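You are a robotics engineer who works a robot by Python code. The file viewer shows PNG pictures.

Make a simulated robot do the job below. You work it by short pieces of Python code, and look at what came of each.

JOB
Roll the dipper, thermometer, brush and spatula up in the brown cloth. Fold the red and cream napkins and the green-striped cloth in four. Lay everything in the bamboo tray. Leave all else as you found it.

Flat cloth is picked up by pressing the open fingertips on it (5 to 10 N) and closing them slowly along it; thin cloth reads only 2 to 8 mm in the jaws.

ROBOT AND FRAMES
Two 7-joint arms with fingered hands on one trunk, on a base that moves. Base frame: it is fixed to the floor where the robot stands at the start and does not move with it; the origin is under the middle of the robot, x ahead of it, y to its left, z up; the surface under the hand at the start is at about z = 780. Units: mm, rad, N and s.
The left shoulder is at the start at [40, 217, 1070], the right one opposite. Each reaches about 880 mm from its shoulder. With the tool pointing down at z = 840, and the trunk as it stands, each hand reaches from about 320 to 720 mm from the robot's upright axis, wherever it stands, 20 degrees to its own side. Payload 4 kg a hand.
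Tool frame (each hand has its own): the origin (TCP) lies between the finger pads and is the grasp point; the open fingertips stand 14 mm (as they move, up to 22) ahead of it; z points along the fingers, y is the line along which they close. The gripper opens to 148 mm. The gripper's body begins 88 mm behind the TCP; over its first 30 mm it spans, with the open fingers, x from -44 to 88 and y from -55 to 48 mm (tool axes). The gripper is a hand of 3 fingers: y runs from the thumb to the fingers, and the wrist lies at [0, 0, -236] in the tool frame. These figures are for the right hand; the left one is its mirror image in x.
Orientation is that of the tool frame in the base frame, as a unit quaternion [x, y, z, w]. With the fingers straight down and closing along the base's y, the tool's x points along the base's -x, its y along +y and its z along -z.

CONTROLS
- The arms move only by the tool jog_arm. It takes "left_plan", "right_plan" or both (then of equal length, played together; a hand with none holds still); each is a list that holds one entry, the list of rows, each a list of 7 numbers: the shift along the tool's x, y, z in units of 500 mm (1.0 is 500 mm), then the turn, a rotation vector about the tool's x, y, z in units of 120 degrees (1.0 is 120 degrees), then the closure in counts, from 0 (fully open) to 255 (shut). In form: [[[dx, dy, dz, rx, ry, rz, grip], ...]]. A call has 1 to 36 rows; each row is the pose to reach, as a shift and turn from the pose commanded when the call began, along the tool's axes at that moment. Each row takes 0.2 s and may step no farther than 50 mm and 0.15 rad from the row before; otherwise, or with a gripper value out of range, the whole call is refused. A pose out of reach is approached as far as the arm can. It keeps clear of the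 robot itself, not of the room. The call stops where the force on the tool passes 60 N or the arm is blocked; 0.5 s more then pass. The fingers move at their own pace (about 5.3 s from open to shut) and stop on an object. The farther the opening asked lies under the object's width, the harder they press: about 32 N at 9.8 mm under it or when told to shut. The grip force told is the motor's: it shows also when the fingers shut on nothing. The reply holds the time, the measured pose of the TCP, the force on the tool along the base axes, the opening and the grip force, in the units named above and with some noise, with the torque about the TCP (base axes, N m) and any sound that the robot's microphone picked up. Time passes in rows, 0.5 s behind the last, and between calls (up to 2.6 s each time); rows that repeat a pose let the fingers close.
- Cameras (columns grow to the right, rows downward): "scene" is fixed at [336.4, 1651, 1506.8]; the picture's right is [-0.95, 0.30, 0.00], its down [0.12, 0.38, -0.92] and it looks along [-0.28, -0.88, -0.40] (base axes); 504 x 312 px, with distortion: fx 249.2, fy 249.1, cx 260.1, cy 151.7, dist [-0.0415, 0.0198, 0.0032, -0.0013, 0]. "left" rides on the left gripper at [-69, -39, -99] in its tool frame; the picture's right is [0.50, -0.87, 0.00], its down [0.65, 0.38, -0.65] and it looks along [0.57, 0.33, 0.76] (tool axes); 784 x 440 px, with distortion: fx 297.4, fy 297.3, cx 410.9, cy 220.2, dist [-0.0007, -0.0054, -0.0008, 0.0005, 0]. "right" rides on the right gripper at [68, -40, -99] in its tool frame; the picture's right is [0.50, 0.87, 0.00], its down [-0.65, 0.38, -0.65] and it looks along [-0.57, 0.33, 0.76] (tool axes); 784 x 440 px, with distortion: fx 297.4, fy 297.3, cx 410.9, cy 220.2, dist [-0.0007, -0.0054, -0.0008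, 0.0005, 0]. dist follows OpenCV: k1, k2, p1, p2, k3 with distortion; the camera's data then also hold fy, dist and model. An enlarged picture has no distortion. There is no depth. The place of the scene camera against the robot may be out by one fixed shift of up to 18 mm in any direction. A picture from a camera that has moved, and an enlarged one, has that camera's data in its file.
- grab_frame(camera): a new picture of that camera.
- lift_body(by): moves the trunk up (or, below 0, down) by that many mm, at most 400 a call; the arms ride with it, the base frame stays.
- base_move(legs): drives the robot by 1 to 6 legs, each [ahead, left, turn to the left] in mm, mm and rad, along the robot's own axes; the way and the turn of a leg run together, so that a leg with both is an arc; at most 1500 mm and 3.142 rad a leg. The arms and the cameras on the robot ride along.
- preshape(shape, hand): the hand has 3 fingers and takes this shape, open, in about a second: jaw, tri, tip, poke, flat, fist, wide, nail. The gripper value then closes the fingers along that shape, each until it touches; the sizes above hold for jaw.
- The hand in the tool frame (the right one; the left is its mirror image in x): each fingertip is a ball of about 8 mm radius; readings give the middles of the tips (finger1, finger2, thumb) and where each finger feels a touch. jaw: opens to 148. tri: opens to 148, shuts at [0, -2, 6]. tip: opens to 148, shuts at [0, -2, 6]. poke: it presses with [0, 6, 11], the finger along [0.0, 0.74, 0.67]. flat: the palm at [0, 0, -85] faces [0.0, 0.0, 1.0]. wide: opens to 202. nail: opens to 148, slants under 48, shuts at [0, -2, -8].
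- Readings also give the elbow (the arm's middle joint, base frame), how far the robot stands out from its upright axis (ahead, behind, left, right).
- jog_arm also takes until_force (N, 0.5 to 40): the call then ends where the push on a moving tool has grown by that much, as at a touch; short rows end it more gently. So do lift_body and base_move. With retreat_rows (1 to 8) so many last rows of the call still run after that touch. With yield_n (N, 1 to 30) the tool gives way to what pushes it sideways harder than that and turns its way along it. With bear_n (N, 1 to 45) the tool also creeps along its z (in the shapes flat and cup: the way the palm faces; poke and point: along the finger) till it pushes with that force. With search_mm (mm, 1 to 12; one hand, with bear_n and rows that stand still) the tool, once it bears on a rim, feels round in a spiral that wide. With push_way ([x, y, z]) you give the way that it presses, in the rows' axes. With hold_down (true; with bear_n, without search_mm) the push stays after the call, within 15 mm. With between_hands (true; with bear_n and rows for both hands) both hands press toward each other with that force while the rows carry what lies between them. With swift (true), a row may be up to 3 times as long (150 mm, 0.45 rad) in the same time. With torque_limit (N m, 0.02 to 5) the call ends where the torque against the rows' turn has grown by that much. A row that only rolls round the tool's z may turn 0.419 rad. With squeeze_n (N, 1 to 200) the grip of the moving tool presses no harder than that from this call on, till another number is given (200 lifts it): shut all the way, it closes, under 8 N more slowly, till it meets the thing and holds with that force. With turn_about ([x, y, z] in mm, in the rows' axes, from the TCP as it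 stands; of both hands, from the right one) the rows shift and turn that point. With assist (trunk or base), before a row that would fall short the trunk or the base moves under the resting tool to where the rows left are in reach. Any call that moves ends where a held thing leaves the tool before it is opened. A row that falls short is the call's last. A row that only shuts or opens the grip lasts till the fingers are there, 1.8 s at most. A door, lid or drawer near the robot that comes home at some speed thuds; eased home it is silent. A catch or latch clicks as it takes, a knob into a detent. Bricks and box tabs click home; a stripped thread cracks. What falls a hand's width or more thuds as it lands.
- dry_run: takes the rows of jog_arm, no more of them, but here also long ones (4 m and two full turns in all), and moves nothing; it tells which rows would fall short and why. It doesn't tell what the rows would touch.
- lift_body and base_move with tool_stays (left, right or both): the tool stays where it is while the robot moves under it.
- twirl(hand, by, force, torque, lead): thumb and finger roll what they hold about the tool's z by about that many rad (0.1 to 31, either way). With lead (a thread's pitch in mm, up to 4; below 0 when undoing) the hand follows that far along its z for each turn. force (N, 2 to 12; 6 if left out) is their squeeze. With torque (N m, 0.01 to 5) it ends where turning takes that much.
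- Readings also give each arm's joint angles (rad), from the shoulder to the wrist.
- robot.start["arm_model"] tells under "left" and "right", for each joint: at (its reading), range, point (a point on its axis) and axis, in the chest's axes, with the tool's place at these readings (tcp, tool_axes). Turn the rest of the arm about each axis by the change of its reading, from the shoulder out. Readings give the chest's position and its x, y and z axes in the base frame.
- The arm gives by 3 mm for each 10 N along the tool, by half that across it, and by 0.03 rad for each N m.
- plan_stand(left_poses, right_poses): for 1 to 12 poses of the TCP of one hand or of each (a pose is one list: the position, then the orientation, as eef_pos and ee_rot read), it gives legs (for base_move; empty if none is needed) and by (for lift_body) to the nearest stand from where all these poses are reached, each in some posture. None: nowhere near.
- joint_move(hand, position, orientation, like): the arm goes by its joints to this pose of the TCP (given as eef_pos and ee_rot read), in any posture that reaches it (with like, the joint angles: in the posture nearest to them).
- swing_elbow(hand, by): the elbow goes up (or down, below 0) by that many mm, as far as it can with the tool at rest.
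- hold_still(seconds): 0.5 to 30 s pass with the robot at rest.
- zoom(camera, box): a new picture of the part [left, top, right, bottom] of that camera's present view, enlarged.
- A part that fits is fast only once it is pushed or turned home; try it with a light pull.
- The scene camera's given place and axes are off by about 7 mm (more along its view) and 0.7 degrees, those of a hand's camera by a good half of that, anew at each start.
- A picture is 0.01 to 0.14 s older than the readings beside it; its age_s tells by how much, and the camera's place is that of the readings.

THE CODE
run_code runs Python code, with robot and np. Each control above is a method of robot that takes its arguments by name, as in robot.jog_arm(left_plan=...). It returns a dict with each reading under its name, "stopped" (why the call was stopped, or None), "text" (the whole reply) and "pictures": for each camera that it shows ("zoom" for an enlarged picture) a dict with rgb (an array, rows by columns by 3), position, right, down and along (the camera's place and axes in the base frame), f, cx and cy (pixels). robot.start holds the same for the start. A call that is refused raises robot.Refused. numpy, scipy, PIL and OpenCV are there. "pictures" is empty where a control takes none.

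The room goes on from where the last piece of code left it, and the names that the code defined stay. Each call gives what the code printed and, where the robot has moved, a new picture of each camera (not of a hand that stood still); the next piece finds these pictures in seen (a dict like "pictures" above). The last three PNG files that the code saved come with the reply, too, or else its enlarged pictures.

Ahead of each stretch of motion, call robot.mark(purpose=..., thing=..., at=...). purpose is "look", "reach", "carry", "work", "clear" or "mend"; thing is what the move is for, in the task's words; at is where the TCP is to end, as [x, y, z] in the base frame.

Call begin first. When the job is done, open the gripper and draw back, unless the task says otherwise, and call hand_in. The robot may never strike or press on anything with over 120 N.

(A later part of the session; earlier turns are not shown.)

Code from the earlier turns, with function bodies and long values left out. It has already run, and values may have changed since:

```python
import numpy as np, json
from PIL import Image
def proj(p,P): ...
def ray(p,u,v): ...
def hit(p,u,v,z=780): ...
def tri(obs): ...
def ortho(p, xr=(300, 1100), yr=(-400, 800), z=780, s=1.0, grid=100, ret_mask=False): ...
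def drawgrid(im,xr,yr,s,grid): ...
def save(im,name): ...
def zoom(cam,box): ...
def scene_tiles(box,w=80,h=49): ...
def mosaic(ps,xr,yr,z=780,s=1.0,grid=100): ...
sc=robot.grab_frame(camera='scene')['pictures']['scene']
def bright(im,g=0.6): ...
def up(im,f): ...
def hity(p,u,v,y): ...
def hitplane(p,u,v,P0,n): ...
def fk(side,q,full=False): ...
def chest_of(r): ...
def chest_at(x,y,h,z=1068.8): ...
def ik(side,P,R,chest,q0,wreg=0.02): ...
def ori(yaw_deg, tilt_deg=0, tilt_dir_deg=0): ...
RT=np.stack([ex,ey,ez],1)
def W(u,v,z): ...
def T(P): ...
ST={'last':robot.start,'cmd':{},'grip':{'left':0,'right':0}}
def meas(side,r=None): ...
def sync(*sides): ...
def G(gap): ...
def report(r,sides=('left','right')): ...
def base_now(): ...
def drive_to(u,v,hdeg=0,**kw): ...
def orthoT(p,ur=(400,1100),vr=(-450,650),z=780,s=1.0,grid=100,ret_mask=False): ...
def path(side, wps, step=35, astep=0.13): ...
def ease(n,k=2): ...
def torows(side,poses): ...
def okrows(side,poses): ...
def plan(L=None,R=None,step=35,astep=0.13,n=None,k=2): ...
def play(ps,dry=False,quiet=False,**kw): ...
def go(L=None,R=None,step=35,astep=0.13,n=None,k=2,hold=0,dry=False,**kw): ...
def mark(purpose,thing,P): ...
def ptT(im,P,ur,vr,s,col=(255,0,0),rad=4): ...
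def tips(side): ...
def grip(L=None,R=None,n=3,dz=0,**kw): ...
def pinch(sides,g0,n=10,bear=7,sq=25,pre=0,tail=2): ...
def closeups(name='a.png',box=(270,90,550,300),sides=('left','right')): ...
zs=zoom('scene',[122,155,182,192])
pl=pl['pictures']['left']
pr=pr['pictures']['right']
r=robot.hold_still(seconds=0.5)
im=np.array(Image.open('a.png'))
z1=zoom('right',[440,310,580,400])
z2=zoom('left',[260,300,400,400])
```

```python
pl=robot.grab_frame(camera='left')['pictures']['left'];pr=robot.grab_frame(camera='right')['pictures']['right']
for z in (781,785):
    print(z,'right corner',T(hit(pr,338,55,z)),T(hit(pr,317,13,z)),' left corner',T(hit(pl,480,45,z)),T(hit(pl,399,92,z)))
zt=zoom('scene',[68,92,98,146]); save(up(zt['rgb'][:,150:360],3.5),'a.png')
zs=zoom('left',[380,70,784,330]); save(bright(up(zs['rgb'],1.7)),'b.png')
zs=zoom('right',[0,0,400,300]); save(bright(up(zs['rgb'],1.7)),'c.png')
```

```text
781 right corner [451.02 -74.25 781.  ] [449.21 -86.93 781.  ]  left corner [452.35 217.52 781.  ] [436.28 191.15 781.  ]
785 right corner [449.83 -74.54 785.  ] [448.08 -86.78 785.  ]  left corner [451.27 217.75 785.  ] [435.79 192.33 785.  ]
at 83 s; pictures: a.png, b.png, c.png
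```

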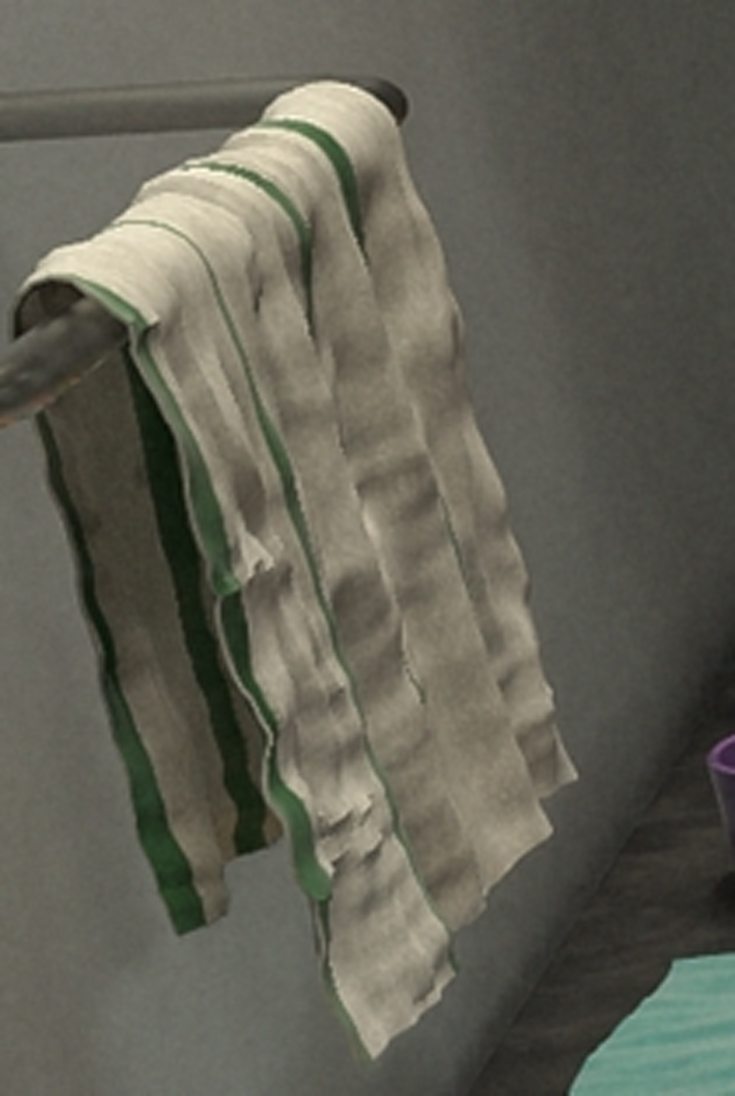

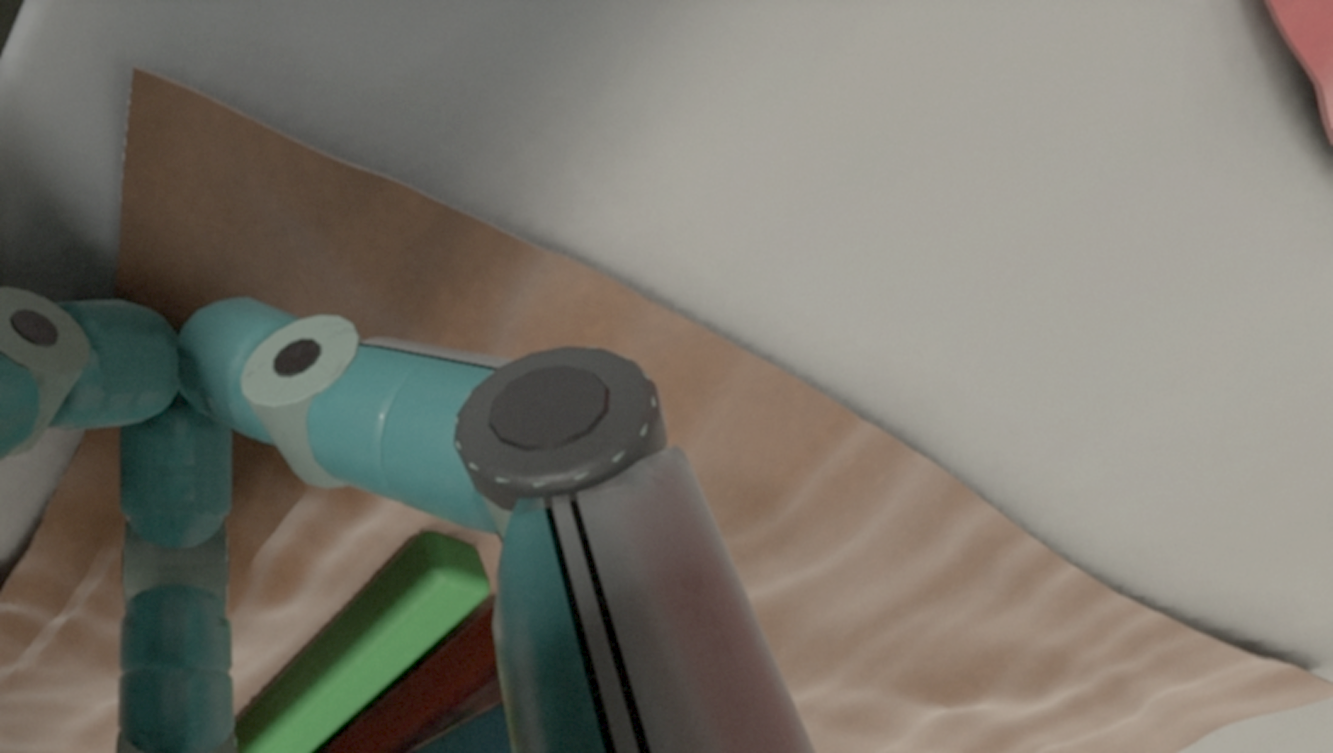

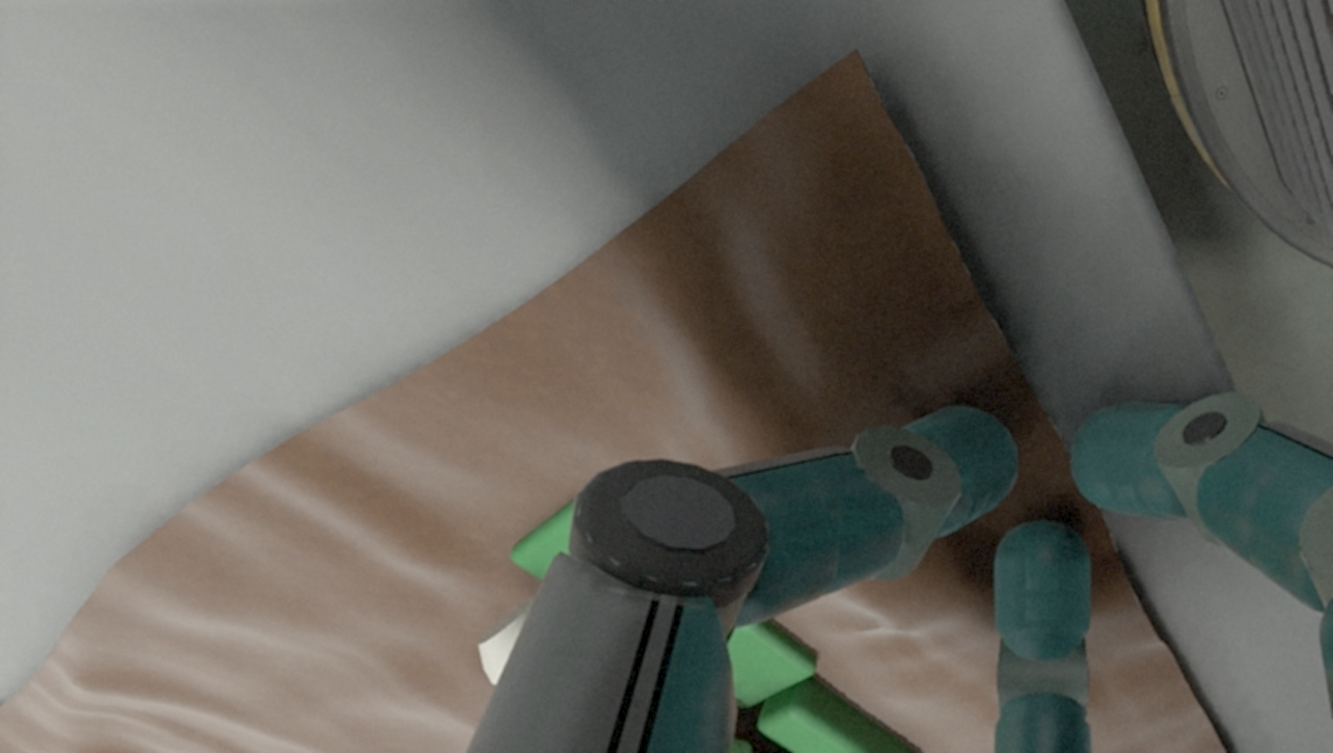

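```python
sync()
r=pinch(('left','right'),G(12),n=3,tail=3,bear=7,sq=25)
closeups('a.png',(310,110,510,290)); im=np.array(Image.open('a.png')); save(bright(im,0.55),'a.png')
if not r['stopped']:
    mark('work','brown cloth',W(470,155,820))
    PL=ST['cmd']['left'][0];PR=ST['cmd']['right'][0]
    r=go(L=[(PL+W(6,0,25),)],R=[(PR+W(6,0,25),)],step=8,k=1)
    print(r['left_fingertips'],r['right_fingertips'])
```

```text
t 85.7 stopped: None
  left uvz [461.9 155.3 792.5] zdir [ 0. -0. -1.] yaw 239.8 F [0.3, -0.3, 6.1] gap 8.4 gf 25.0 q [ 1.27  0.49 -1.37  2.25 -2.54  2.22  1.96]
  right uvz [457.8 -13.3 792.5] zdir [ 0.  0. -1.] yaw 120.1 F [0.1, -1.6, 7.5] gap 7.8 gf 25.4 q [ 1.5   0.48 -1.66  2.25 -2.28  1.84  2.25]
   left_mean force: [0.29, 0.39, 6.33] | right_mean force: [-0.21, -1.05, 4.79] | left joints allow a turn about the tool's z of: [5.585, -1.222] | right joints allow a turn about the tool's z of: [1.222, -5.585]
left [[-4.6, 2.6, 3.1], [5.3, 2.1, 2.1], [0.5, -7.5, 3.2]]
right [[5.3, 3.2, 3.8], [-4.8, 2.3, 2.6], [0.0, -6.1, 3.0]]
  off left [-1.6  0.4 -9.1]
  off right [-1.9 -0.2 -8.8]
t 86.7 stopped: stopped in row 4 (left hand): the held thing left the tool; the commanded pose is now the measured one
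  left uvz [466.4 155.7 808.4] zdir [ 0. -0. -1.] yaw 239.8 F [0.3, -0.3, -0.2] gap 0.6 gf 0.0 q [ 1.3   0.49 -1.35  2.24 -2.51  2.23  1.95]
  right uvz [461.9 -13.5 808.7] zdir [ 0.  0. -1.] yaw 120.1 F [-0.3, 0.6, -1.2] gap 0.0 gf 4.3 q [ 1.54  0.48 -1.63  2.25 -2.24  1.85  2.23]
   left joints allow a turn about the tool's z of: [5.411, -1.396] | right joints allow a turn about the tool's z of: [1.222, -5.585] | stopped in row 4 (left hand): the held thing left the tool; the commanded pose is now the measured one
[[-7.0, 3.1, 6.9], [7.3, 2.9, 6.0], [0.5, -10.2, 6.1]] [[6.8, 4.9, 7.5], [-7.3, 4.0, 6.1], [-0.5, -9.2, 5.9]]
at 87 s; pictures: scene, right, left, a.png
```

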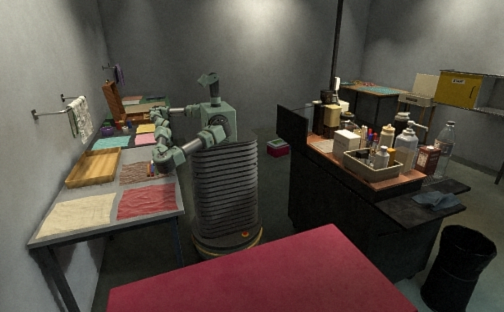

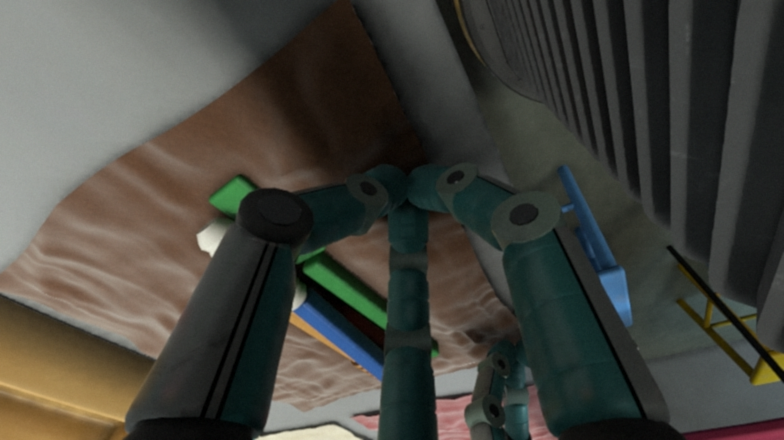

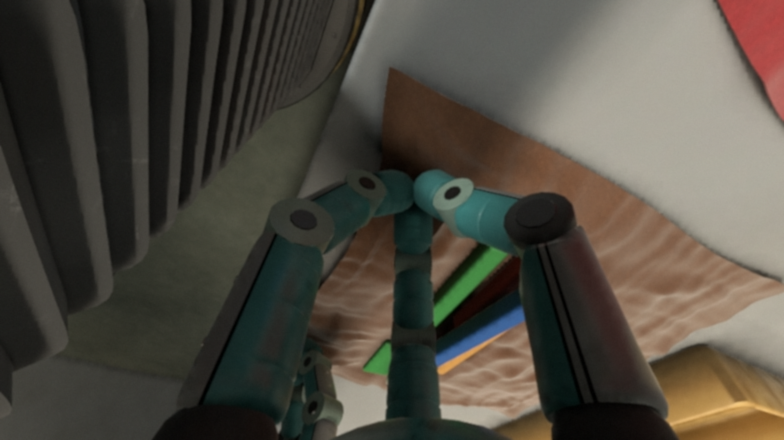

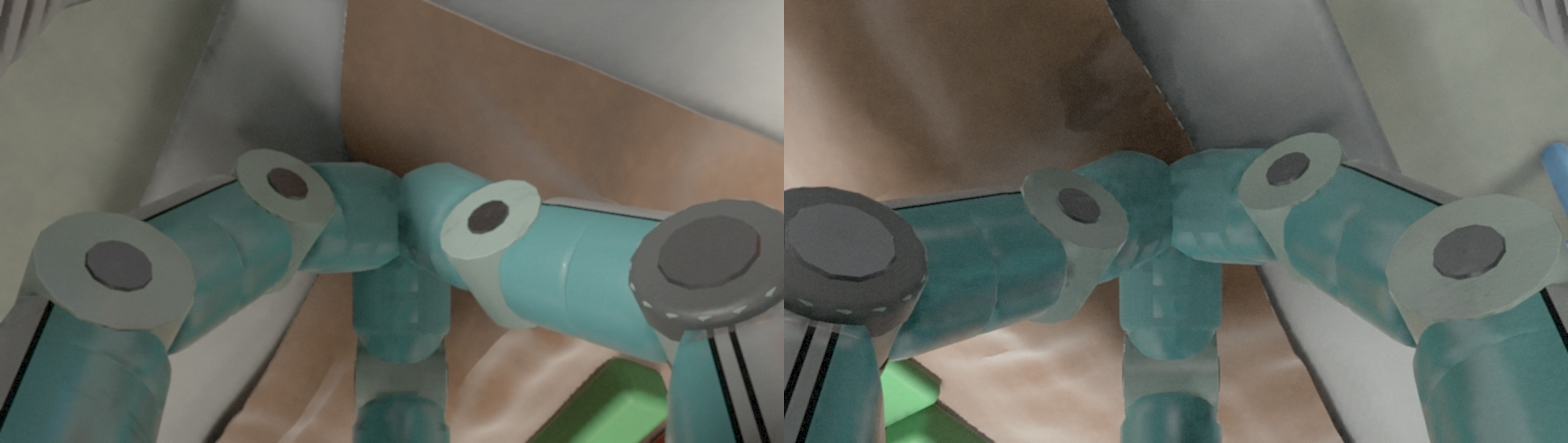

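```python
mark('mend','brown cloth',W(453,55,795))
Rl=ori(240,3,180)
Lw=[(W(460,120,822),None,G(40)),(W(455,65,815),Rl,G(96)),(W(454,55,800),None,G(96))]
Rw=[(W(466,-50,830),None,G(30)),(W(480,-125,835),ori(140),G(60)),(W(482,-128,835),)]
r=go(L=Lw,R=Rw,step=25)
r=grip(L=G(96),n=5,bear_n=8)
closeups('a.png',(200,60,620,330))
```

```text
t 91.1 stopped: None
  left uvz [454.4  54.3 800.1] zdir [-0.05  0.   -1.  ] yaw 240.0 F [-0.4, 0.1, 0.7] gap 94.4 gf 0.0 q [ 1.29  0.2  -1.39  2.05 -2.52  2.25  2.05]
  right uvz [ 482.2 -129.3  834.3] zdir [-0.  0. -1.] yaw 139.7 F [-0.2, -0.1, -0.7] gap 58.5 gf 0.0 q [ 1.66  0.83 -1.7   2.28 -2.12  1.79  1.59]
   left joints allow a turn about the tool's z of: [5.411, -1.222] | right joints allow a turn about the tool's z of: [2.094, -4.712]
t 92.5 stopped: None
  left uvz [454.1  54.2 796.1] zdir [-0.05 -0.   -1.  ] yaw 240.0 F [-0.5, 0.9, 7.7] gap 94.9 gf 0.0 q [ 1.28  0.2  -1.39  2.05 -2.53  2.24  2.05]
   left_mean force: [-0.15, 0.51, 4.87] | left_touch: [-, [52.2, 25.1, 14.2], -] | right_mean force: [-0.08, -0.11, -0.66] | left joints allow a turn about the tool's z of: [5.411, -1.222]
at 92 s; pictures: scene, right, left, a.png
```

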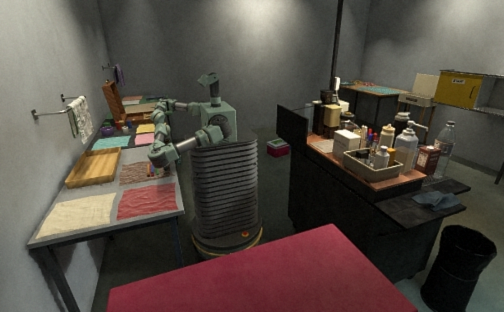

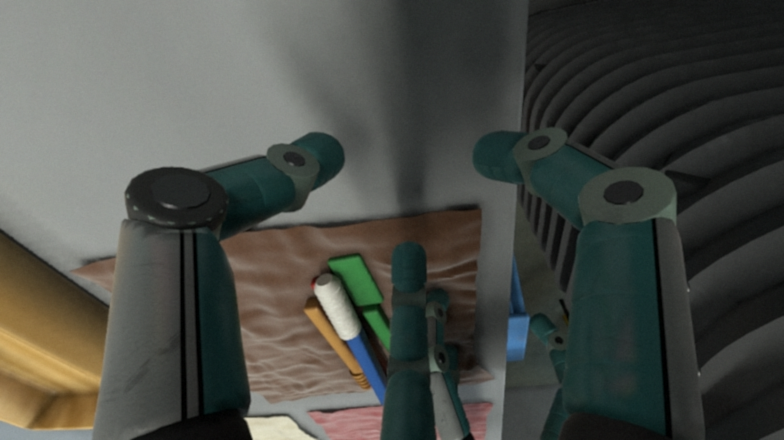

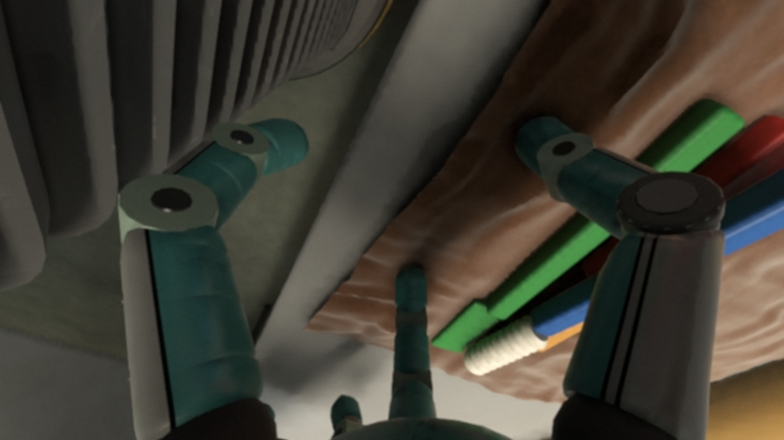

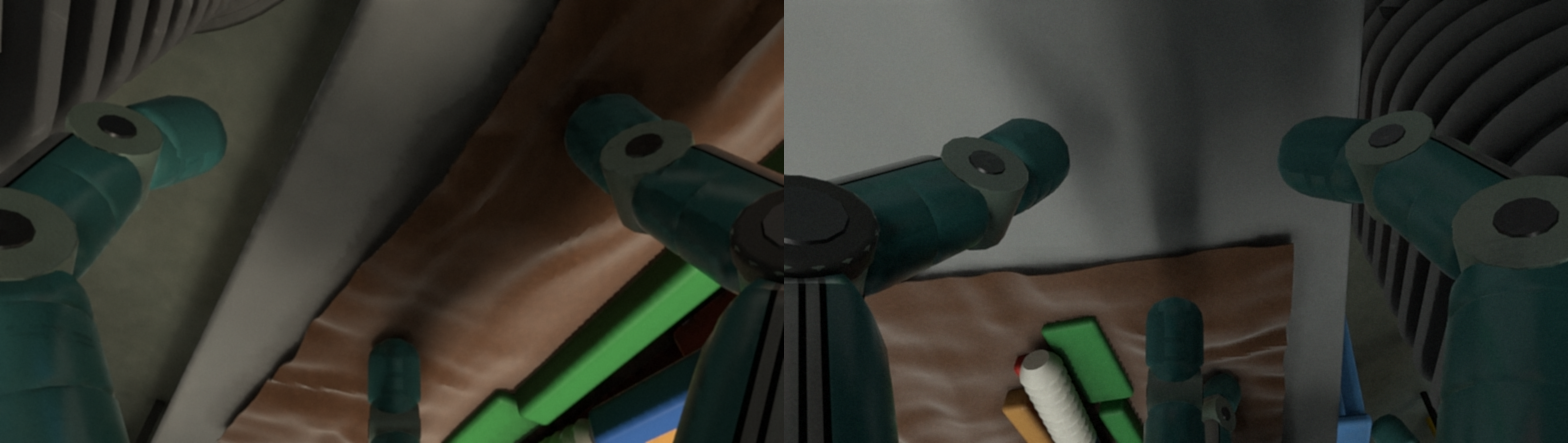

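```python
def closeto(sides,g0,g1,rate=3.6,bear=8,pre=0,tail=0,shift=None,**kw):
    n=max(1,int(round((g0-g1)/rate))); ps={}
    for s in sides:
        P,Rm=ST['cmd'][s]; d=np.zeros(3) if shift is None else shift[s]
        ps[s]=[(P,Rm,G(g0))]*pre+[(P+d*(i+1)/n,Rm,G(g0+(g1-g0)*(i+1)/n)) for i in range(n)]+[(P+d,Rm,G(g1))]*tail
    r=play(ps,bear_n=bear,**kw)
    for s in sides: print(s,r[s+'_fingertips'])
    return r
r=closeto(('left',),96,46)
a=zoom('left',(200,60,620,330))['rgb'];b=zoom('right',(350,230,570,400))['rgb']
save(bright(np.hstack([a,b])),'a.png')
```

```text
t 95.1 stopped: stopped in row 5 (left hand): the held thing left the tool; the commanded pose is now the measured one
  left uvz [453.2  54.1 795.9] zdir [-0.05  0.   -1.  ] yaw 239.8 F [-1.2, 0.6, 8.0] gap 82.3 gf 0.1 q [ 1.28  0.2  -1.4   2.05 -2.53  2.24  2.05]
   left_mean force: [0.27, 0.6, 6.42] | left_touch: [-, [40.1, 17.5, 13.7], -] | right_mean force: [-0.08, -0.19, -0.69] | left joints allow a turn about the tool's z of: [5.411, -1.222] | stopped in row 5 (left hand): the held thing left the tool; the commanded pose is now the measured one
left [[-39.9, 23.1, 6.1], [38.2, 20.9, 4.7], [0.2, -53.2, 6.1]]
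at 95 s; pictures: scene, left, a.png
```

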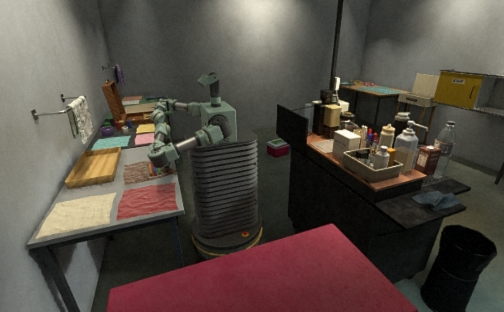

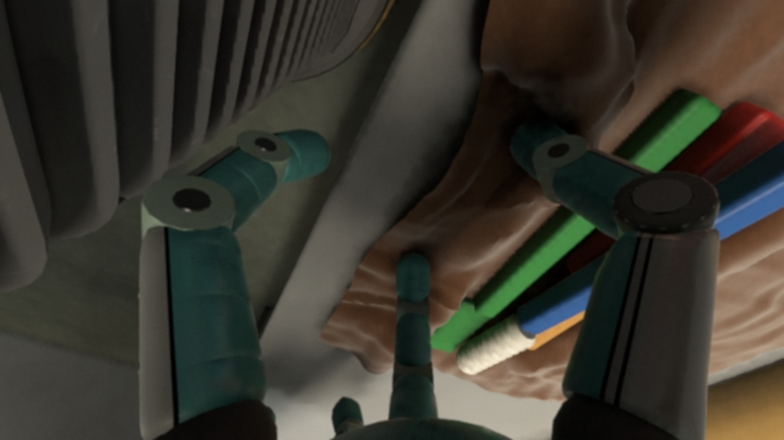

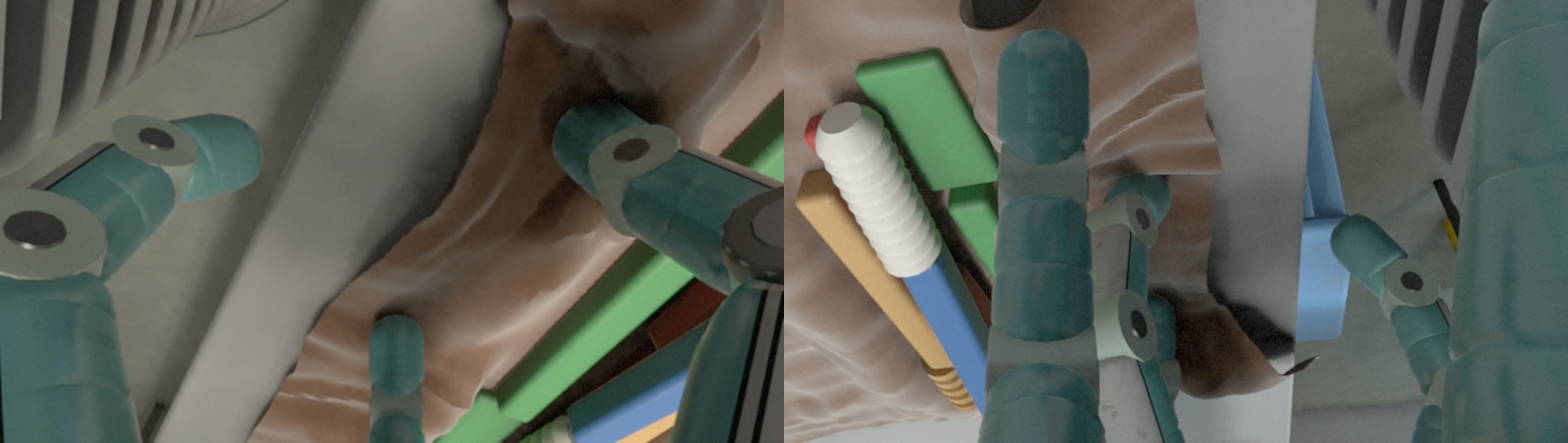

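```python
pl=robot.grab_frame(camera='left')['pictures']['left'];pr=robot.grab_frame(camera='right')['pictures']['right']
save(bright(up(pl['rgb'],1.7)),'a.png')
b=zoom('right',(220,180,580,440))['rgb']; save(bright(up(b,1.7)),'b.png')
zs=zoom('scene',[122,155,182,192]); save(bright(up(zs['rgb'],2.4)),'c.png')
```

```text
at 96 s; pictures: a.png, b.png, c.png
```

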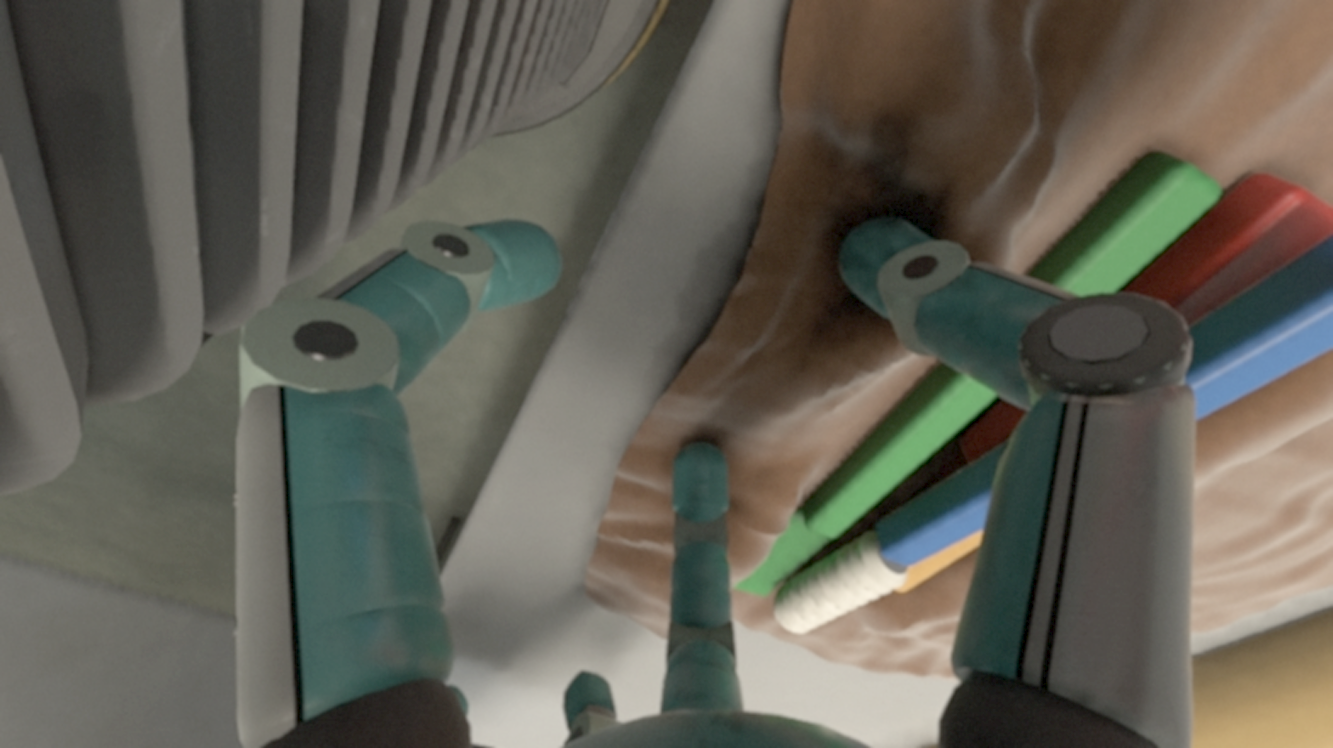

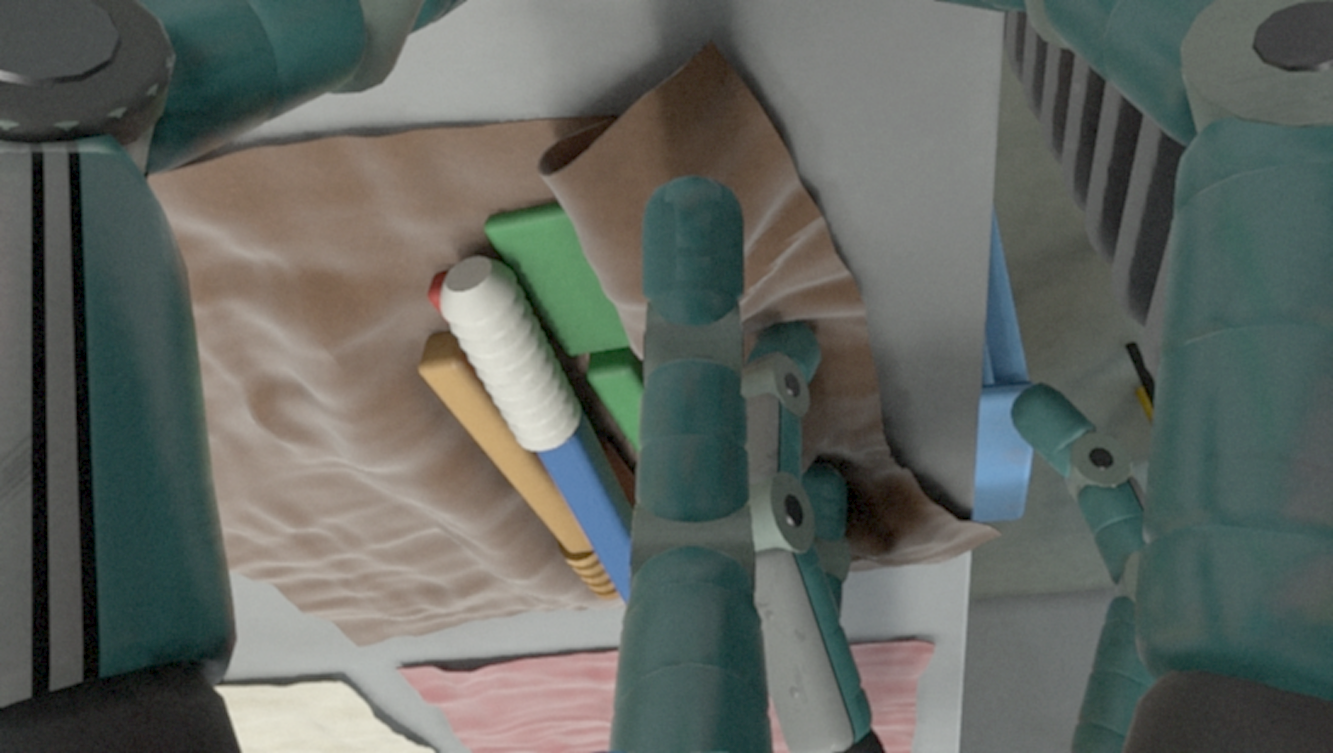

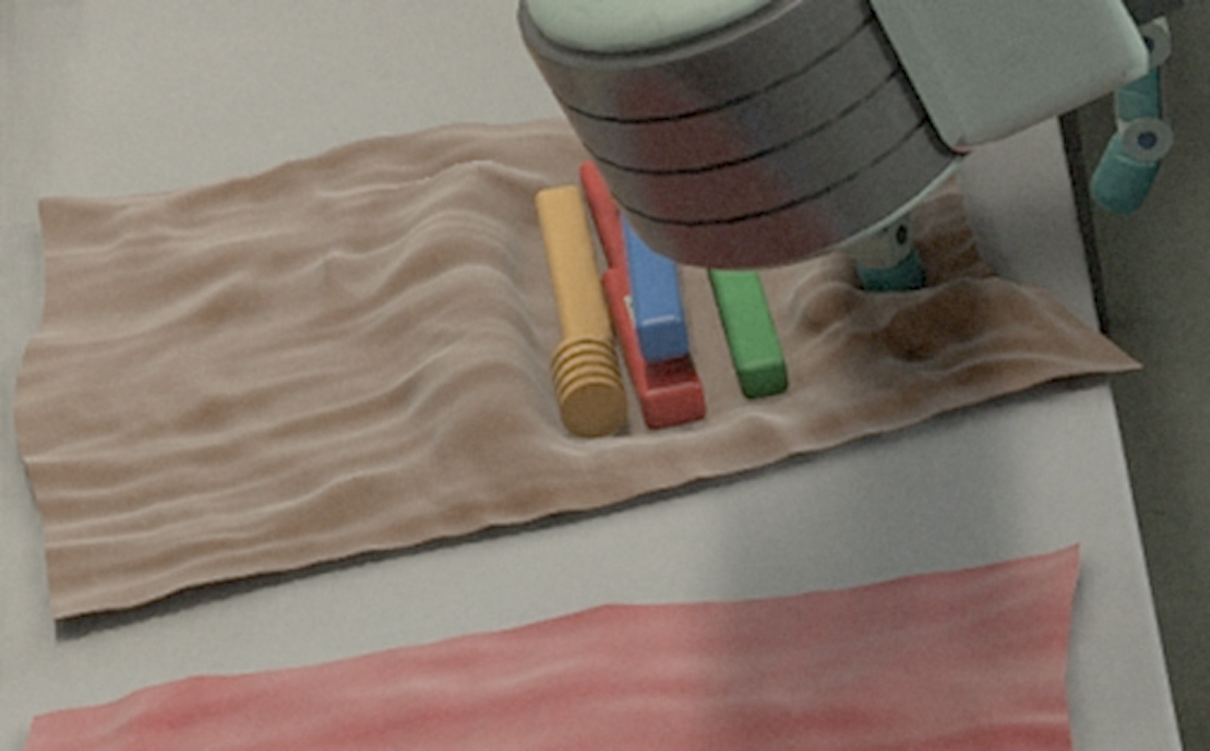

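```python
sync('left')
r=grip(L=255,n=4,bear_n=7,squeeze_n=5)
print(r['left_fingertips'])
a=zoom('left',(200,60,620,330))['rgb'];b=zoom('right',(270,190,570,400))['rgb']
save(bright(np.hstack([a,b])),'a.png')
zs=zoom('scene',[122,155,182,192]); save(bright(up(zs['rgb'],2.4)),'c.png')
```

```text
t 101.3 stopped: None
  left uvz [454.   54.3 796.1] zdir [-0.05  0.   -1.  ] yaw 240.0 F [0.2, -0.2, 6.4] gap 0.6 gf 5.3 q [ 1.29  0.2  -1.4   2.05 -2.53  2.24  2.05]
   left_mean force: [0.91, -0.29, 7.46] | left_touch: [[-5.1, 3.0, 15.5], -, -] | right_mean force: [0.13, -0.44, -1.11] | left joints allow a turn about the tool's z of: [5.411, -1.222]
[[-5.7, 4.1, 7.0], [9.9, 6.0, 6.5], [-0.4, -9.0, 6.1]]
at 101 s; pictures: scene, left, a.png, c.png
```

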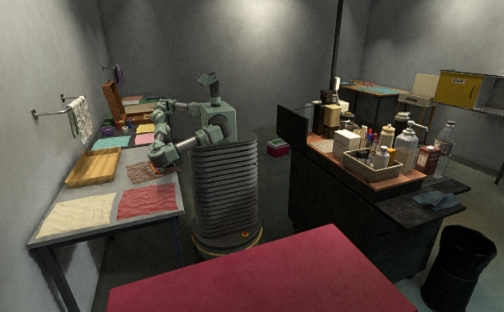

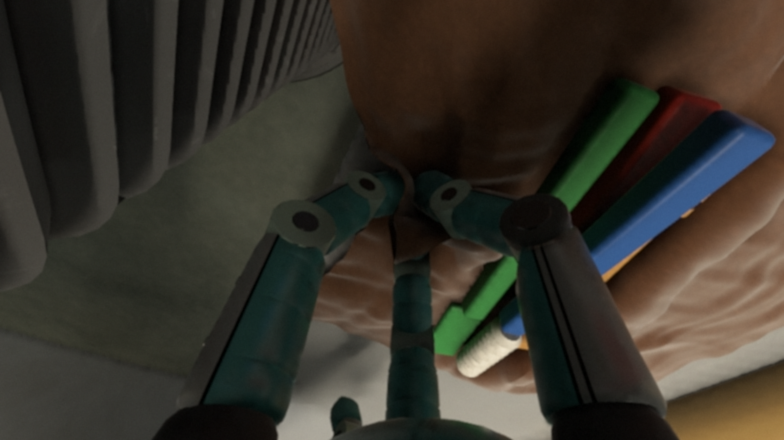

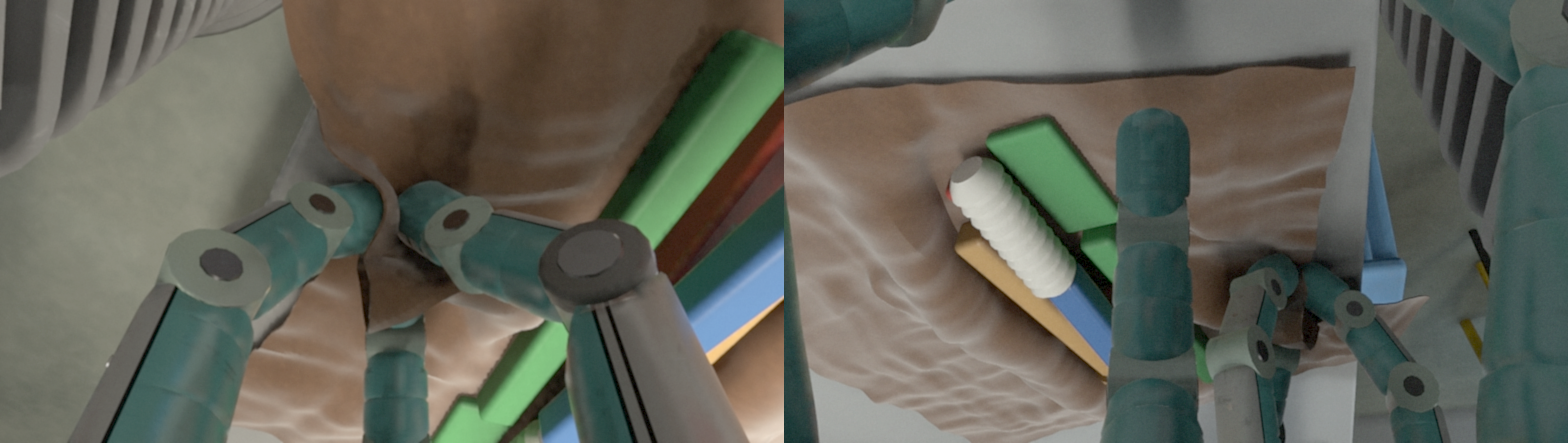

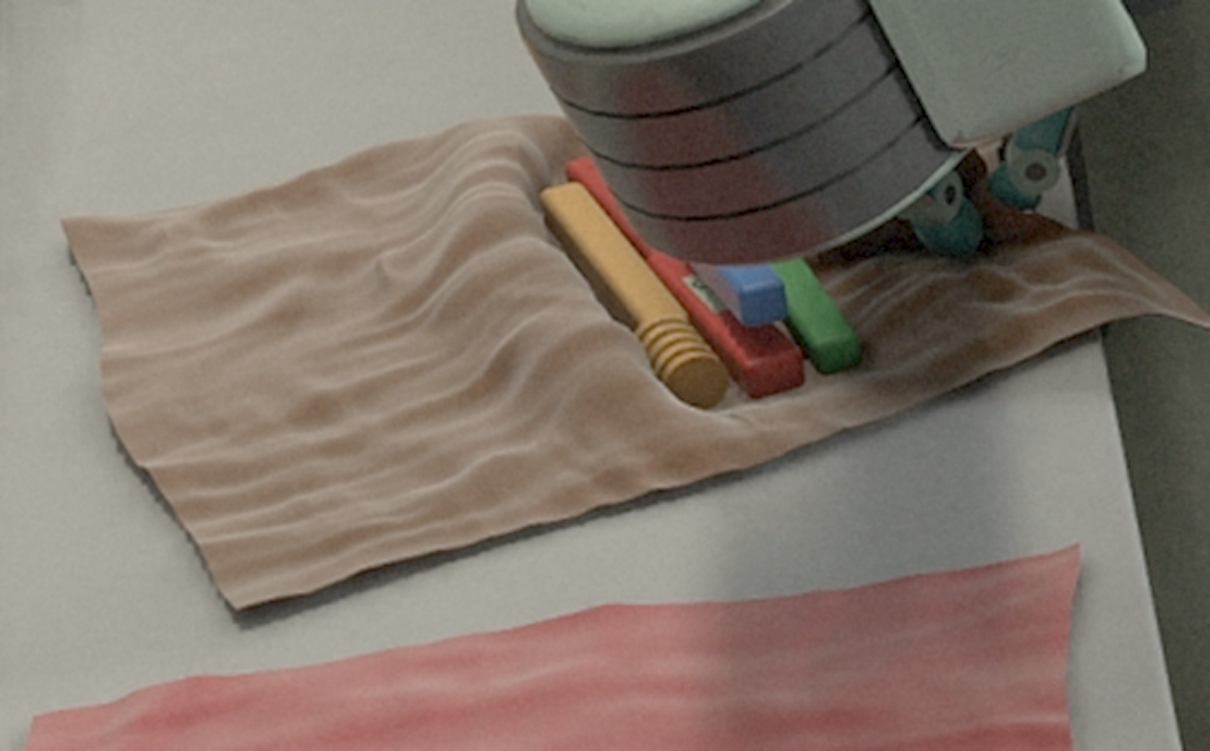

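```python
pl=robot.grab_frame(camera='left')['pictures']['left'];pr=robot.grab_frame(camera='right')['pictures']['right']
def scene_top(ur,vr,z=784,s=2,grid=20):
    # tiles of the fixed camera over that patch
    cs=np.array([proj(sc,W(u,v,z)) for u in ur for v in vr]); lo=cs.min(0)-3; hi=cs.max(0)+3
    out=None
    for u0 in np.arange(lo[0],hi[0],66):
        for v0 in np.arange(lo[1],hi[1],40):
            p=dict(zoom('scene',[max(u0,0),v0,max(u0,0)+78,min(v0+48,312)])); p['position']=p['position']+SCOFF
            im,m=orthoT(p,ur,vr,z,s,ret_mask=True)
            if out is None: out=np.zeros_like(im)
            out[m]=im[m]
    return drawgrid(out,ur,vr,s,grid)
SCOFF=np.zeros(3)
ur=(370,800);vr=(-140,280)
save(bright(np.hstack([orthoT(pl,ur,vr,z=788,s=1.5,grid=50),orthoT(pr,ur,vr,z=788,s=1.5,grid=50),scene_top(ur,vr,788,1.5,50)])),'a.png')
```

```text
at 101 s; pictures: a.png
```

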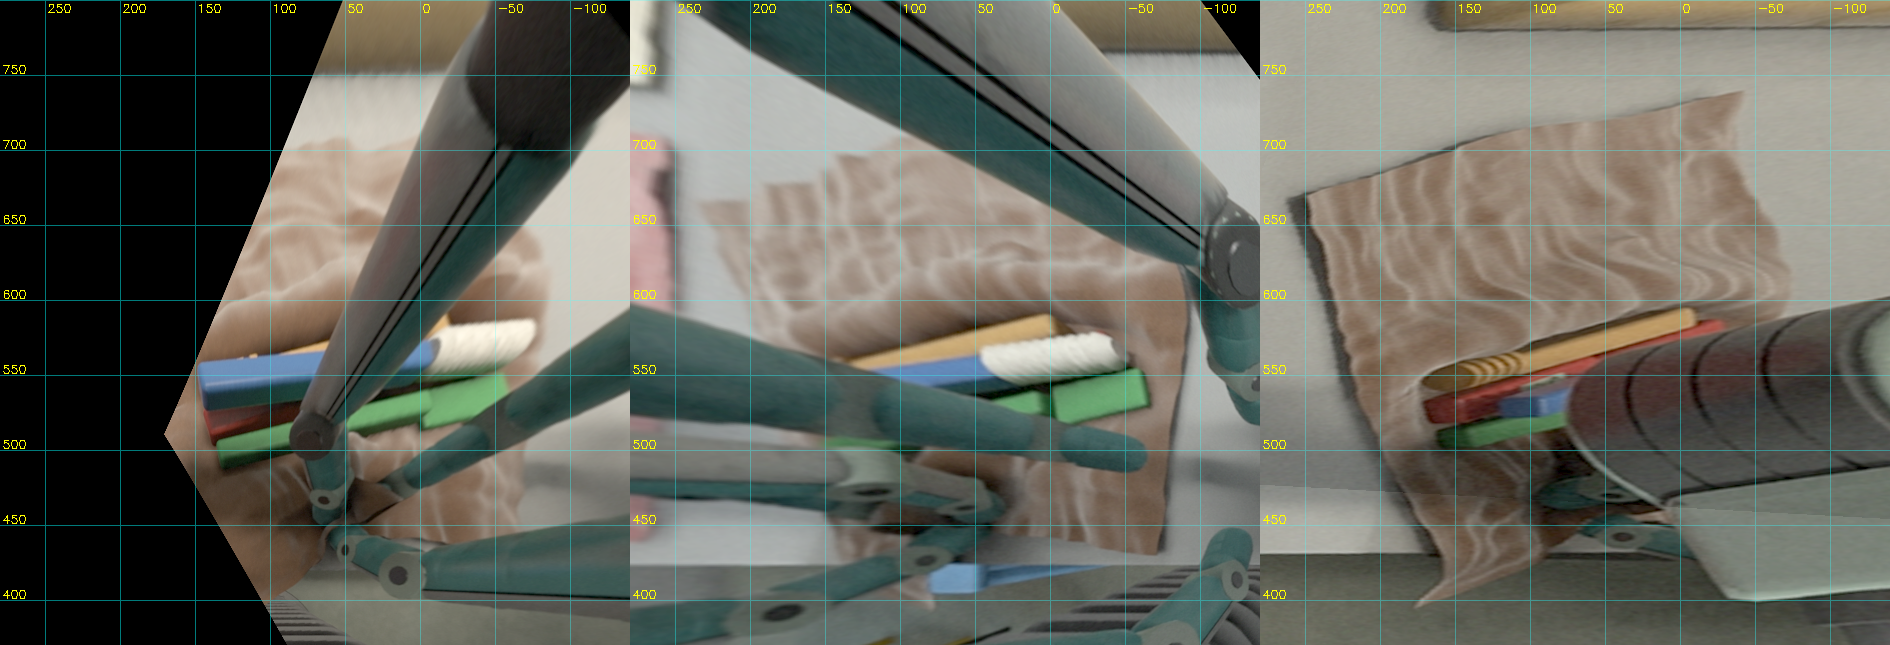

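```python
mark('work','brown cloth',W(512,67,846))
r=go(L=[(W(458,55,816),),(W(478,60,838),ori(240,8,193)),(W(512,67,846),ori(240,15,193))],step=10,k=1,squeeze_n=10)
print(r['left_fingertips'])
def views(rbox=(200,150,600,440),sbox=(116,152,182,193)):
    pl=robot.grab_frame(camera='left')['pictures']['left']
    save(bright(up(zoom('right',rbox)['rgb'],1.6)),'b.png')
    zs=zoom('scene',sbox); save(bright(up(zs['rgb'],2.4)),'c.png')
views()
```

```text
t 103.9 stopped: None
  left uvz [512.   67.2 843.8] zdir [-0.25 -0.06 -0.97] yaw 241.0 F [-0.8, 0.5, 0.9] gap 0.6 gf 10.3 q [ 1.37  0.25 -1.3   1.73 -2.27  2.24  1.74]
   left joints allow a turn about the tool's z of: [4.887, -1.571]
[[-5.7, 4.1, 7.0], [9.8, 5.0, 7.5], [-0.5, -7.6, 5.5]]
at 104 s; pictures: scene, left, b.png, c.png
```

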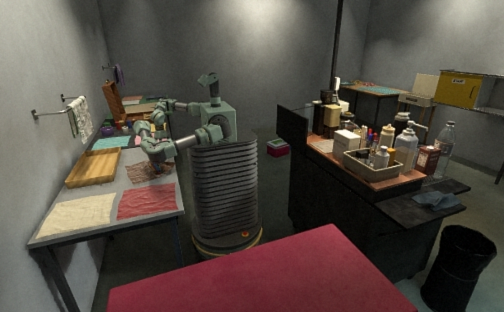

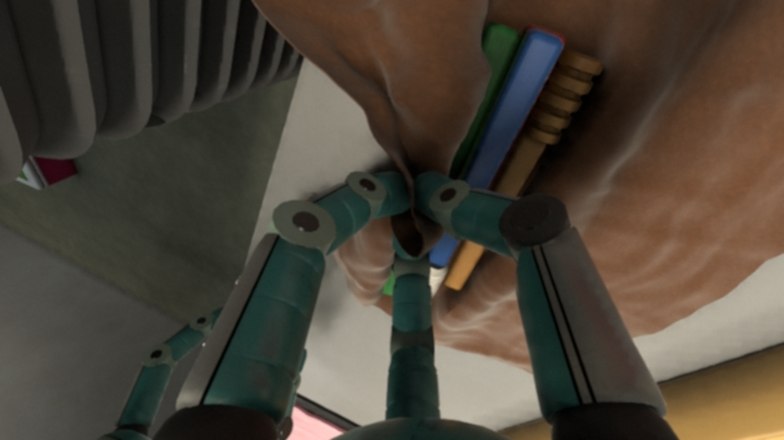

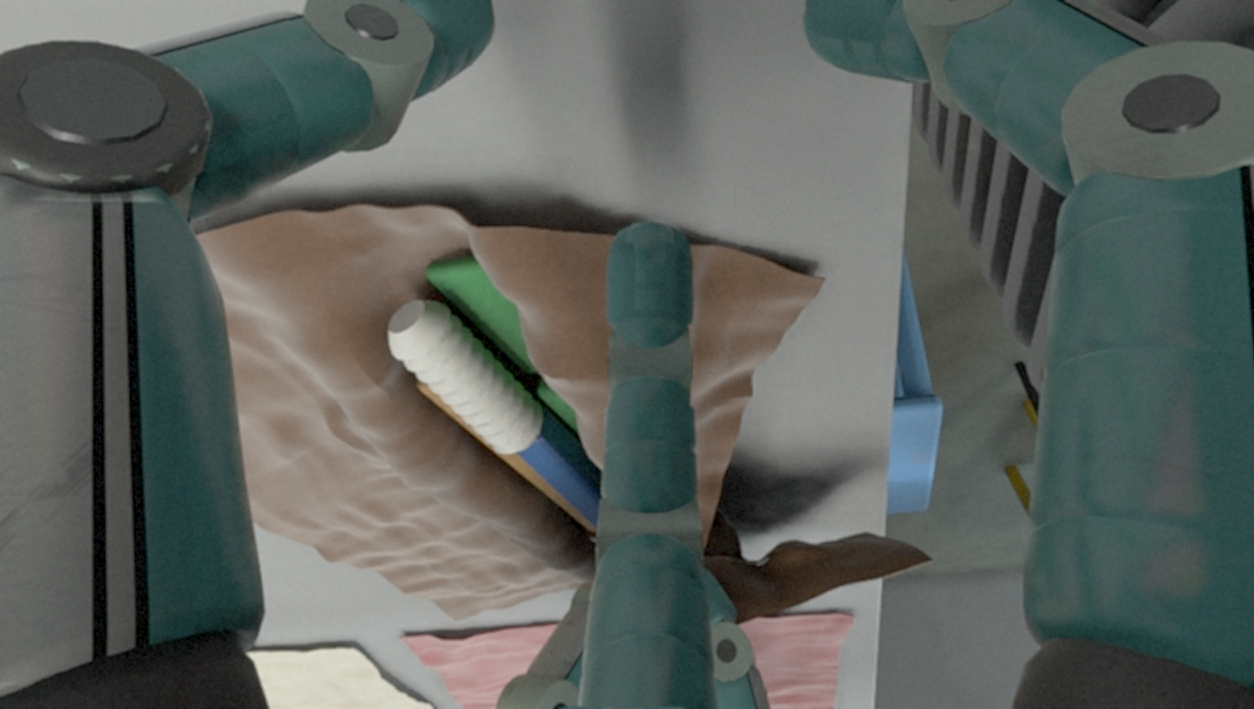

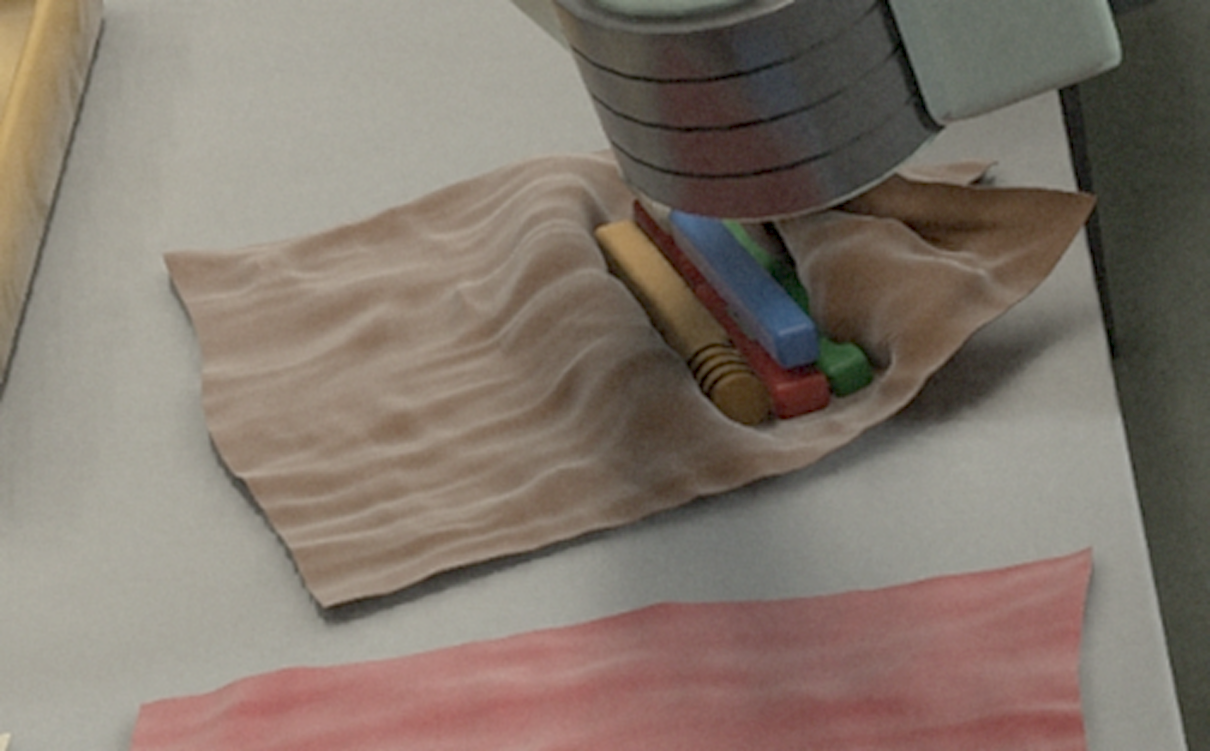

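```python
mark('mend','brown cloth',W(392,84,795))
r=drive_to(-40,75,tool_stays='left')
if not r['stopped']:
    r=go(L=[(W(482,63,830),ori(238,8,193)),(W(452,66,803),ori(234)),(W(420,77,799),ori(230)),(W(394,84,798),ori(228))],step=12,k=1)
    views()
```

```text
base uv [-41.7  80. ] head 0.02
t 107.6 stopped: None
  left uvz [508.2  66.9 843.2] zdir [-0.26 -0.05 -0.97] yaw 241.0 F [-0.6, 0.6, 0.6] gap 0.6 gf 9.5 q [ 1.53  0.03 -1.46  0.91 -2.19  2.17  1.19]
  right uvz [ 334.5 -116.4  834.1] zdir [-0.01  0.   -1.  ] yaw 139.5 F [-0.3, -0.1, -1.2] gap 58.5 gf 0.0 q [ 1.66  0.83 -1.7   2.28 -2.12  1.79  1.59]
t 110.4 stopped: None
  left uvz [393.4  83.8 797.8] zdir [ 0.  0. -1.] yaw 228.0 F [1.0, 0.0, 0.4] gap 0.6 gf 10.0 q [ 1.4   0.26 -1.47  1.82 -2.42  2.05  1.7 ]
   left joints allow a turn about the tool's z of: [5.061, -1.571]
at 110 s; pictures: scene, right, left, b.png, c.png
```

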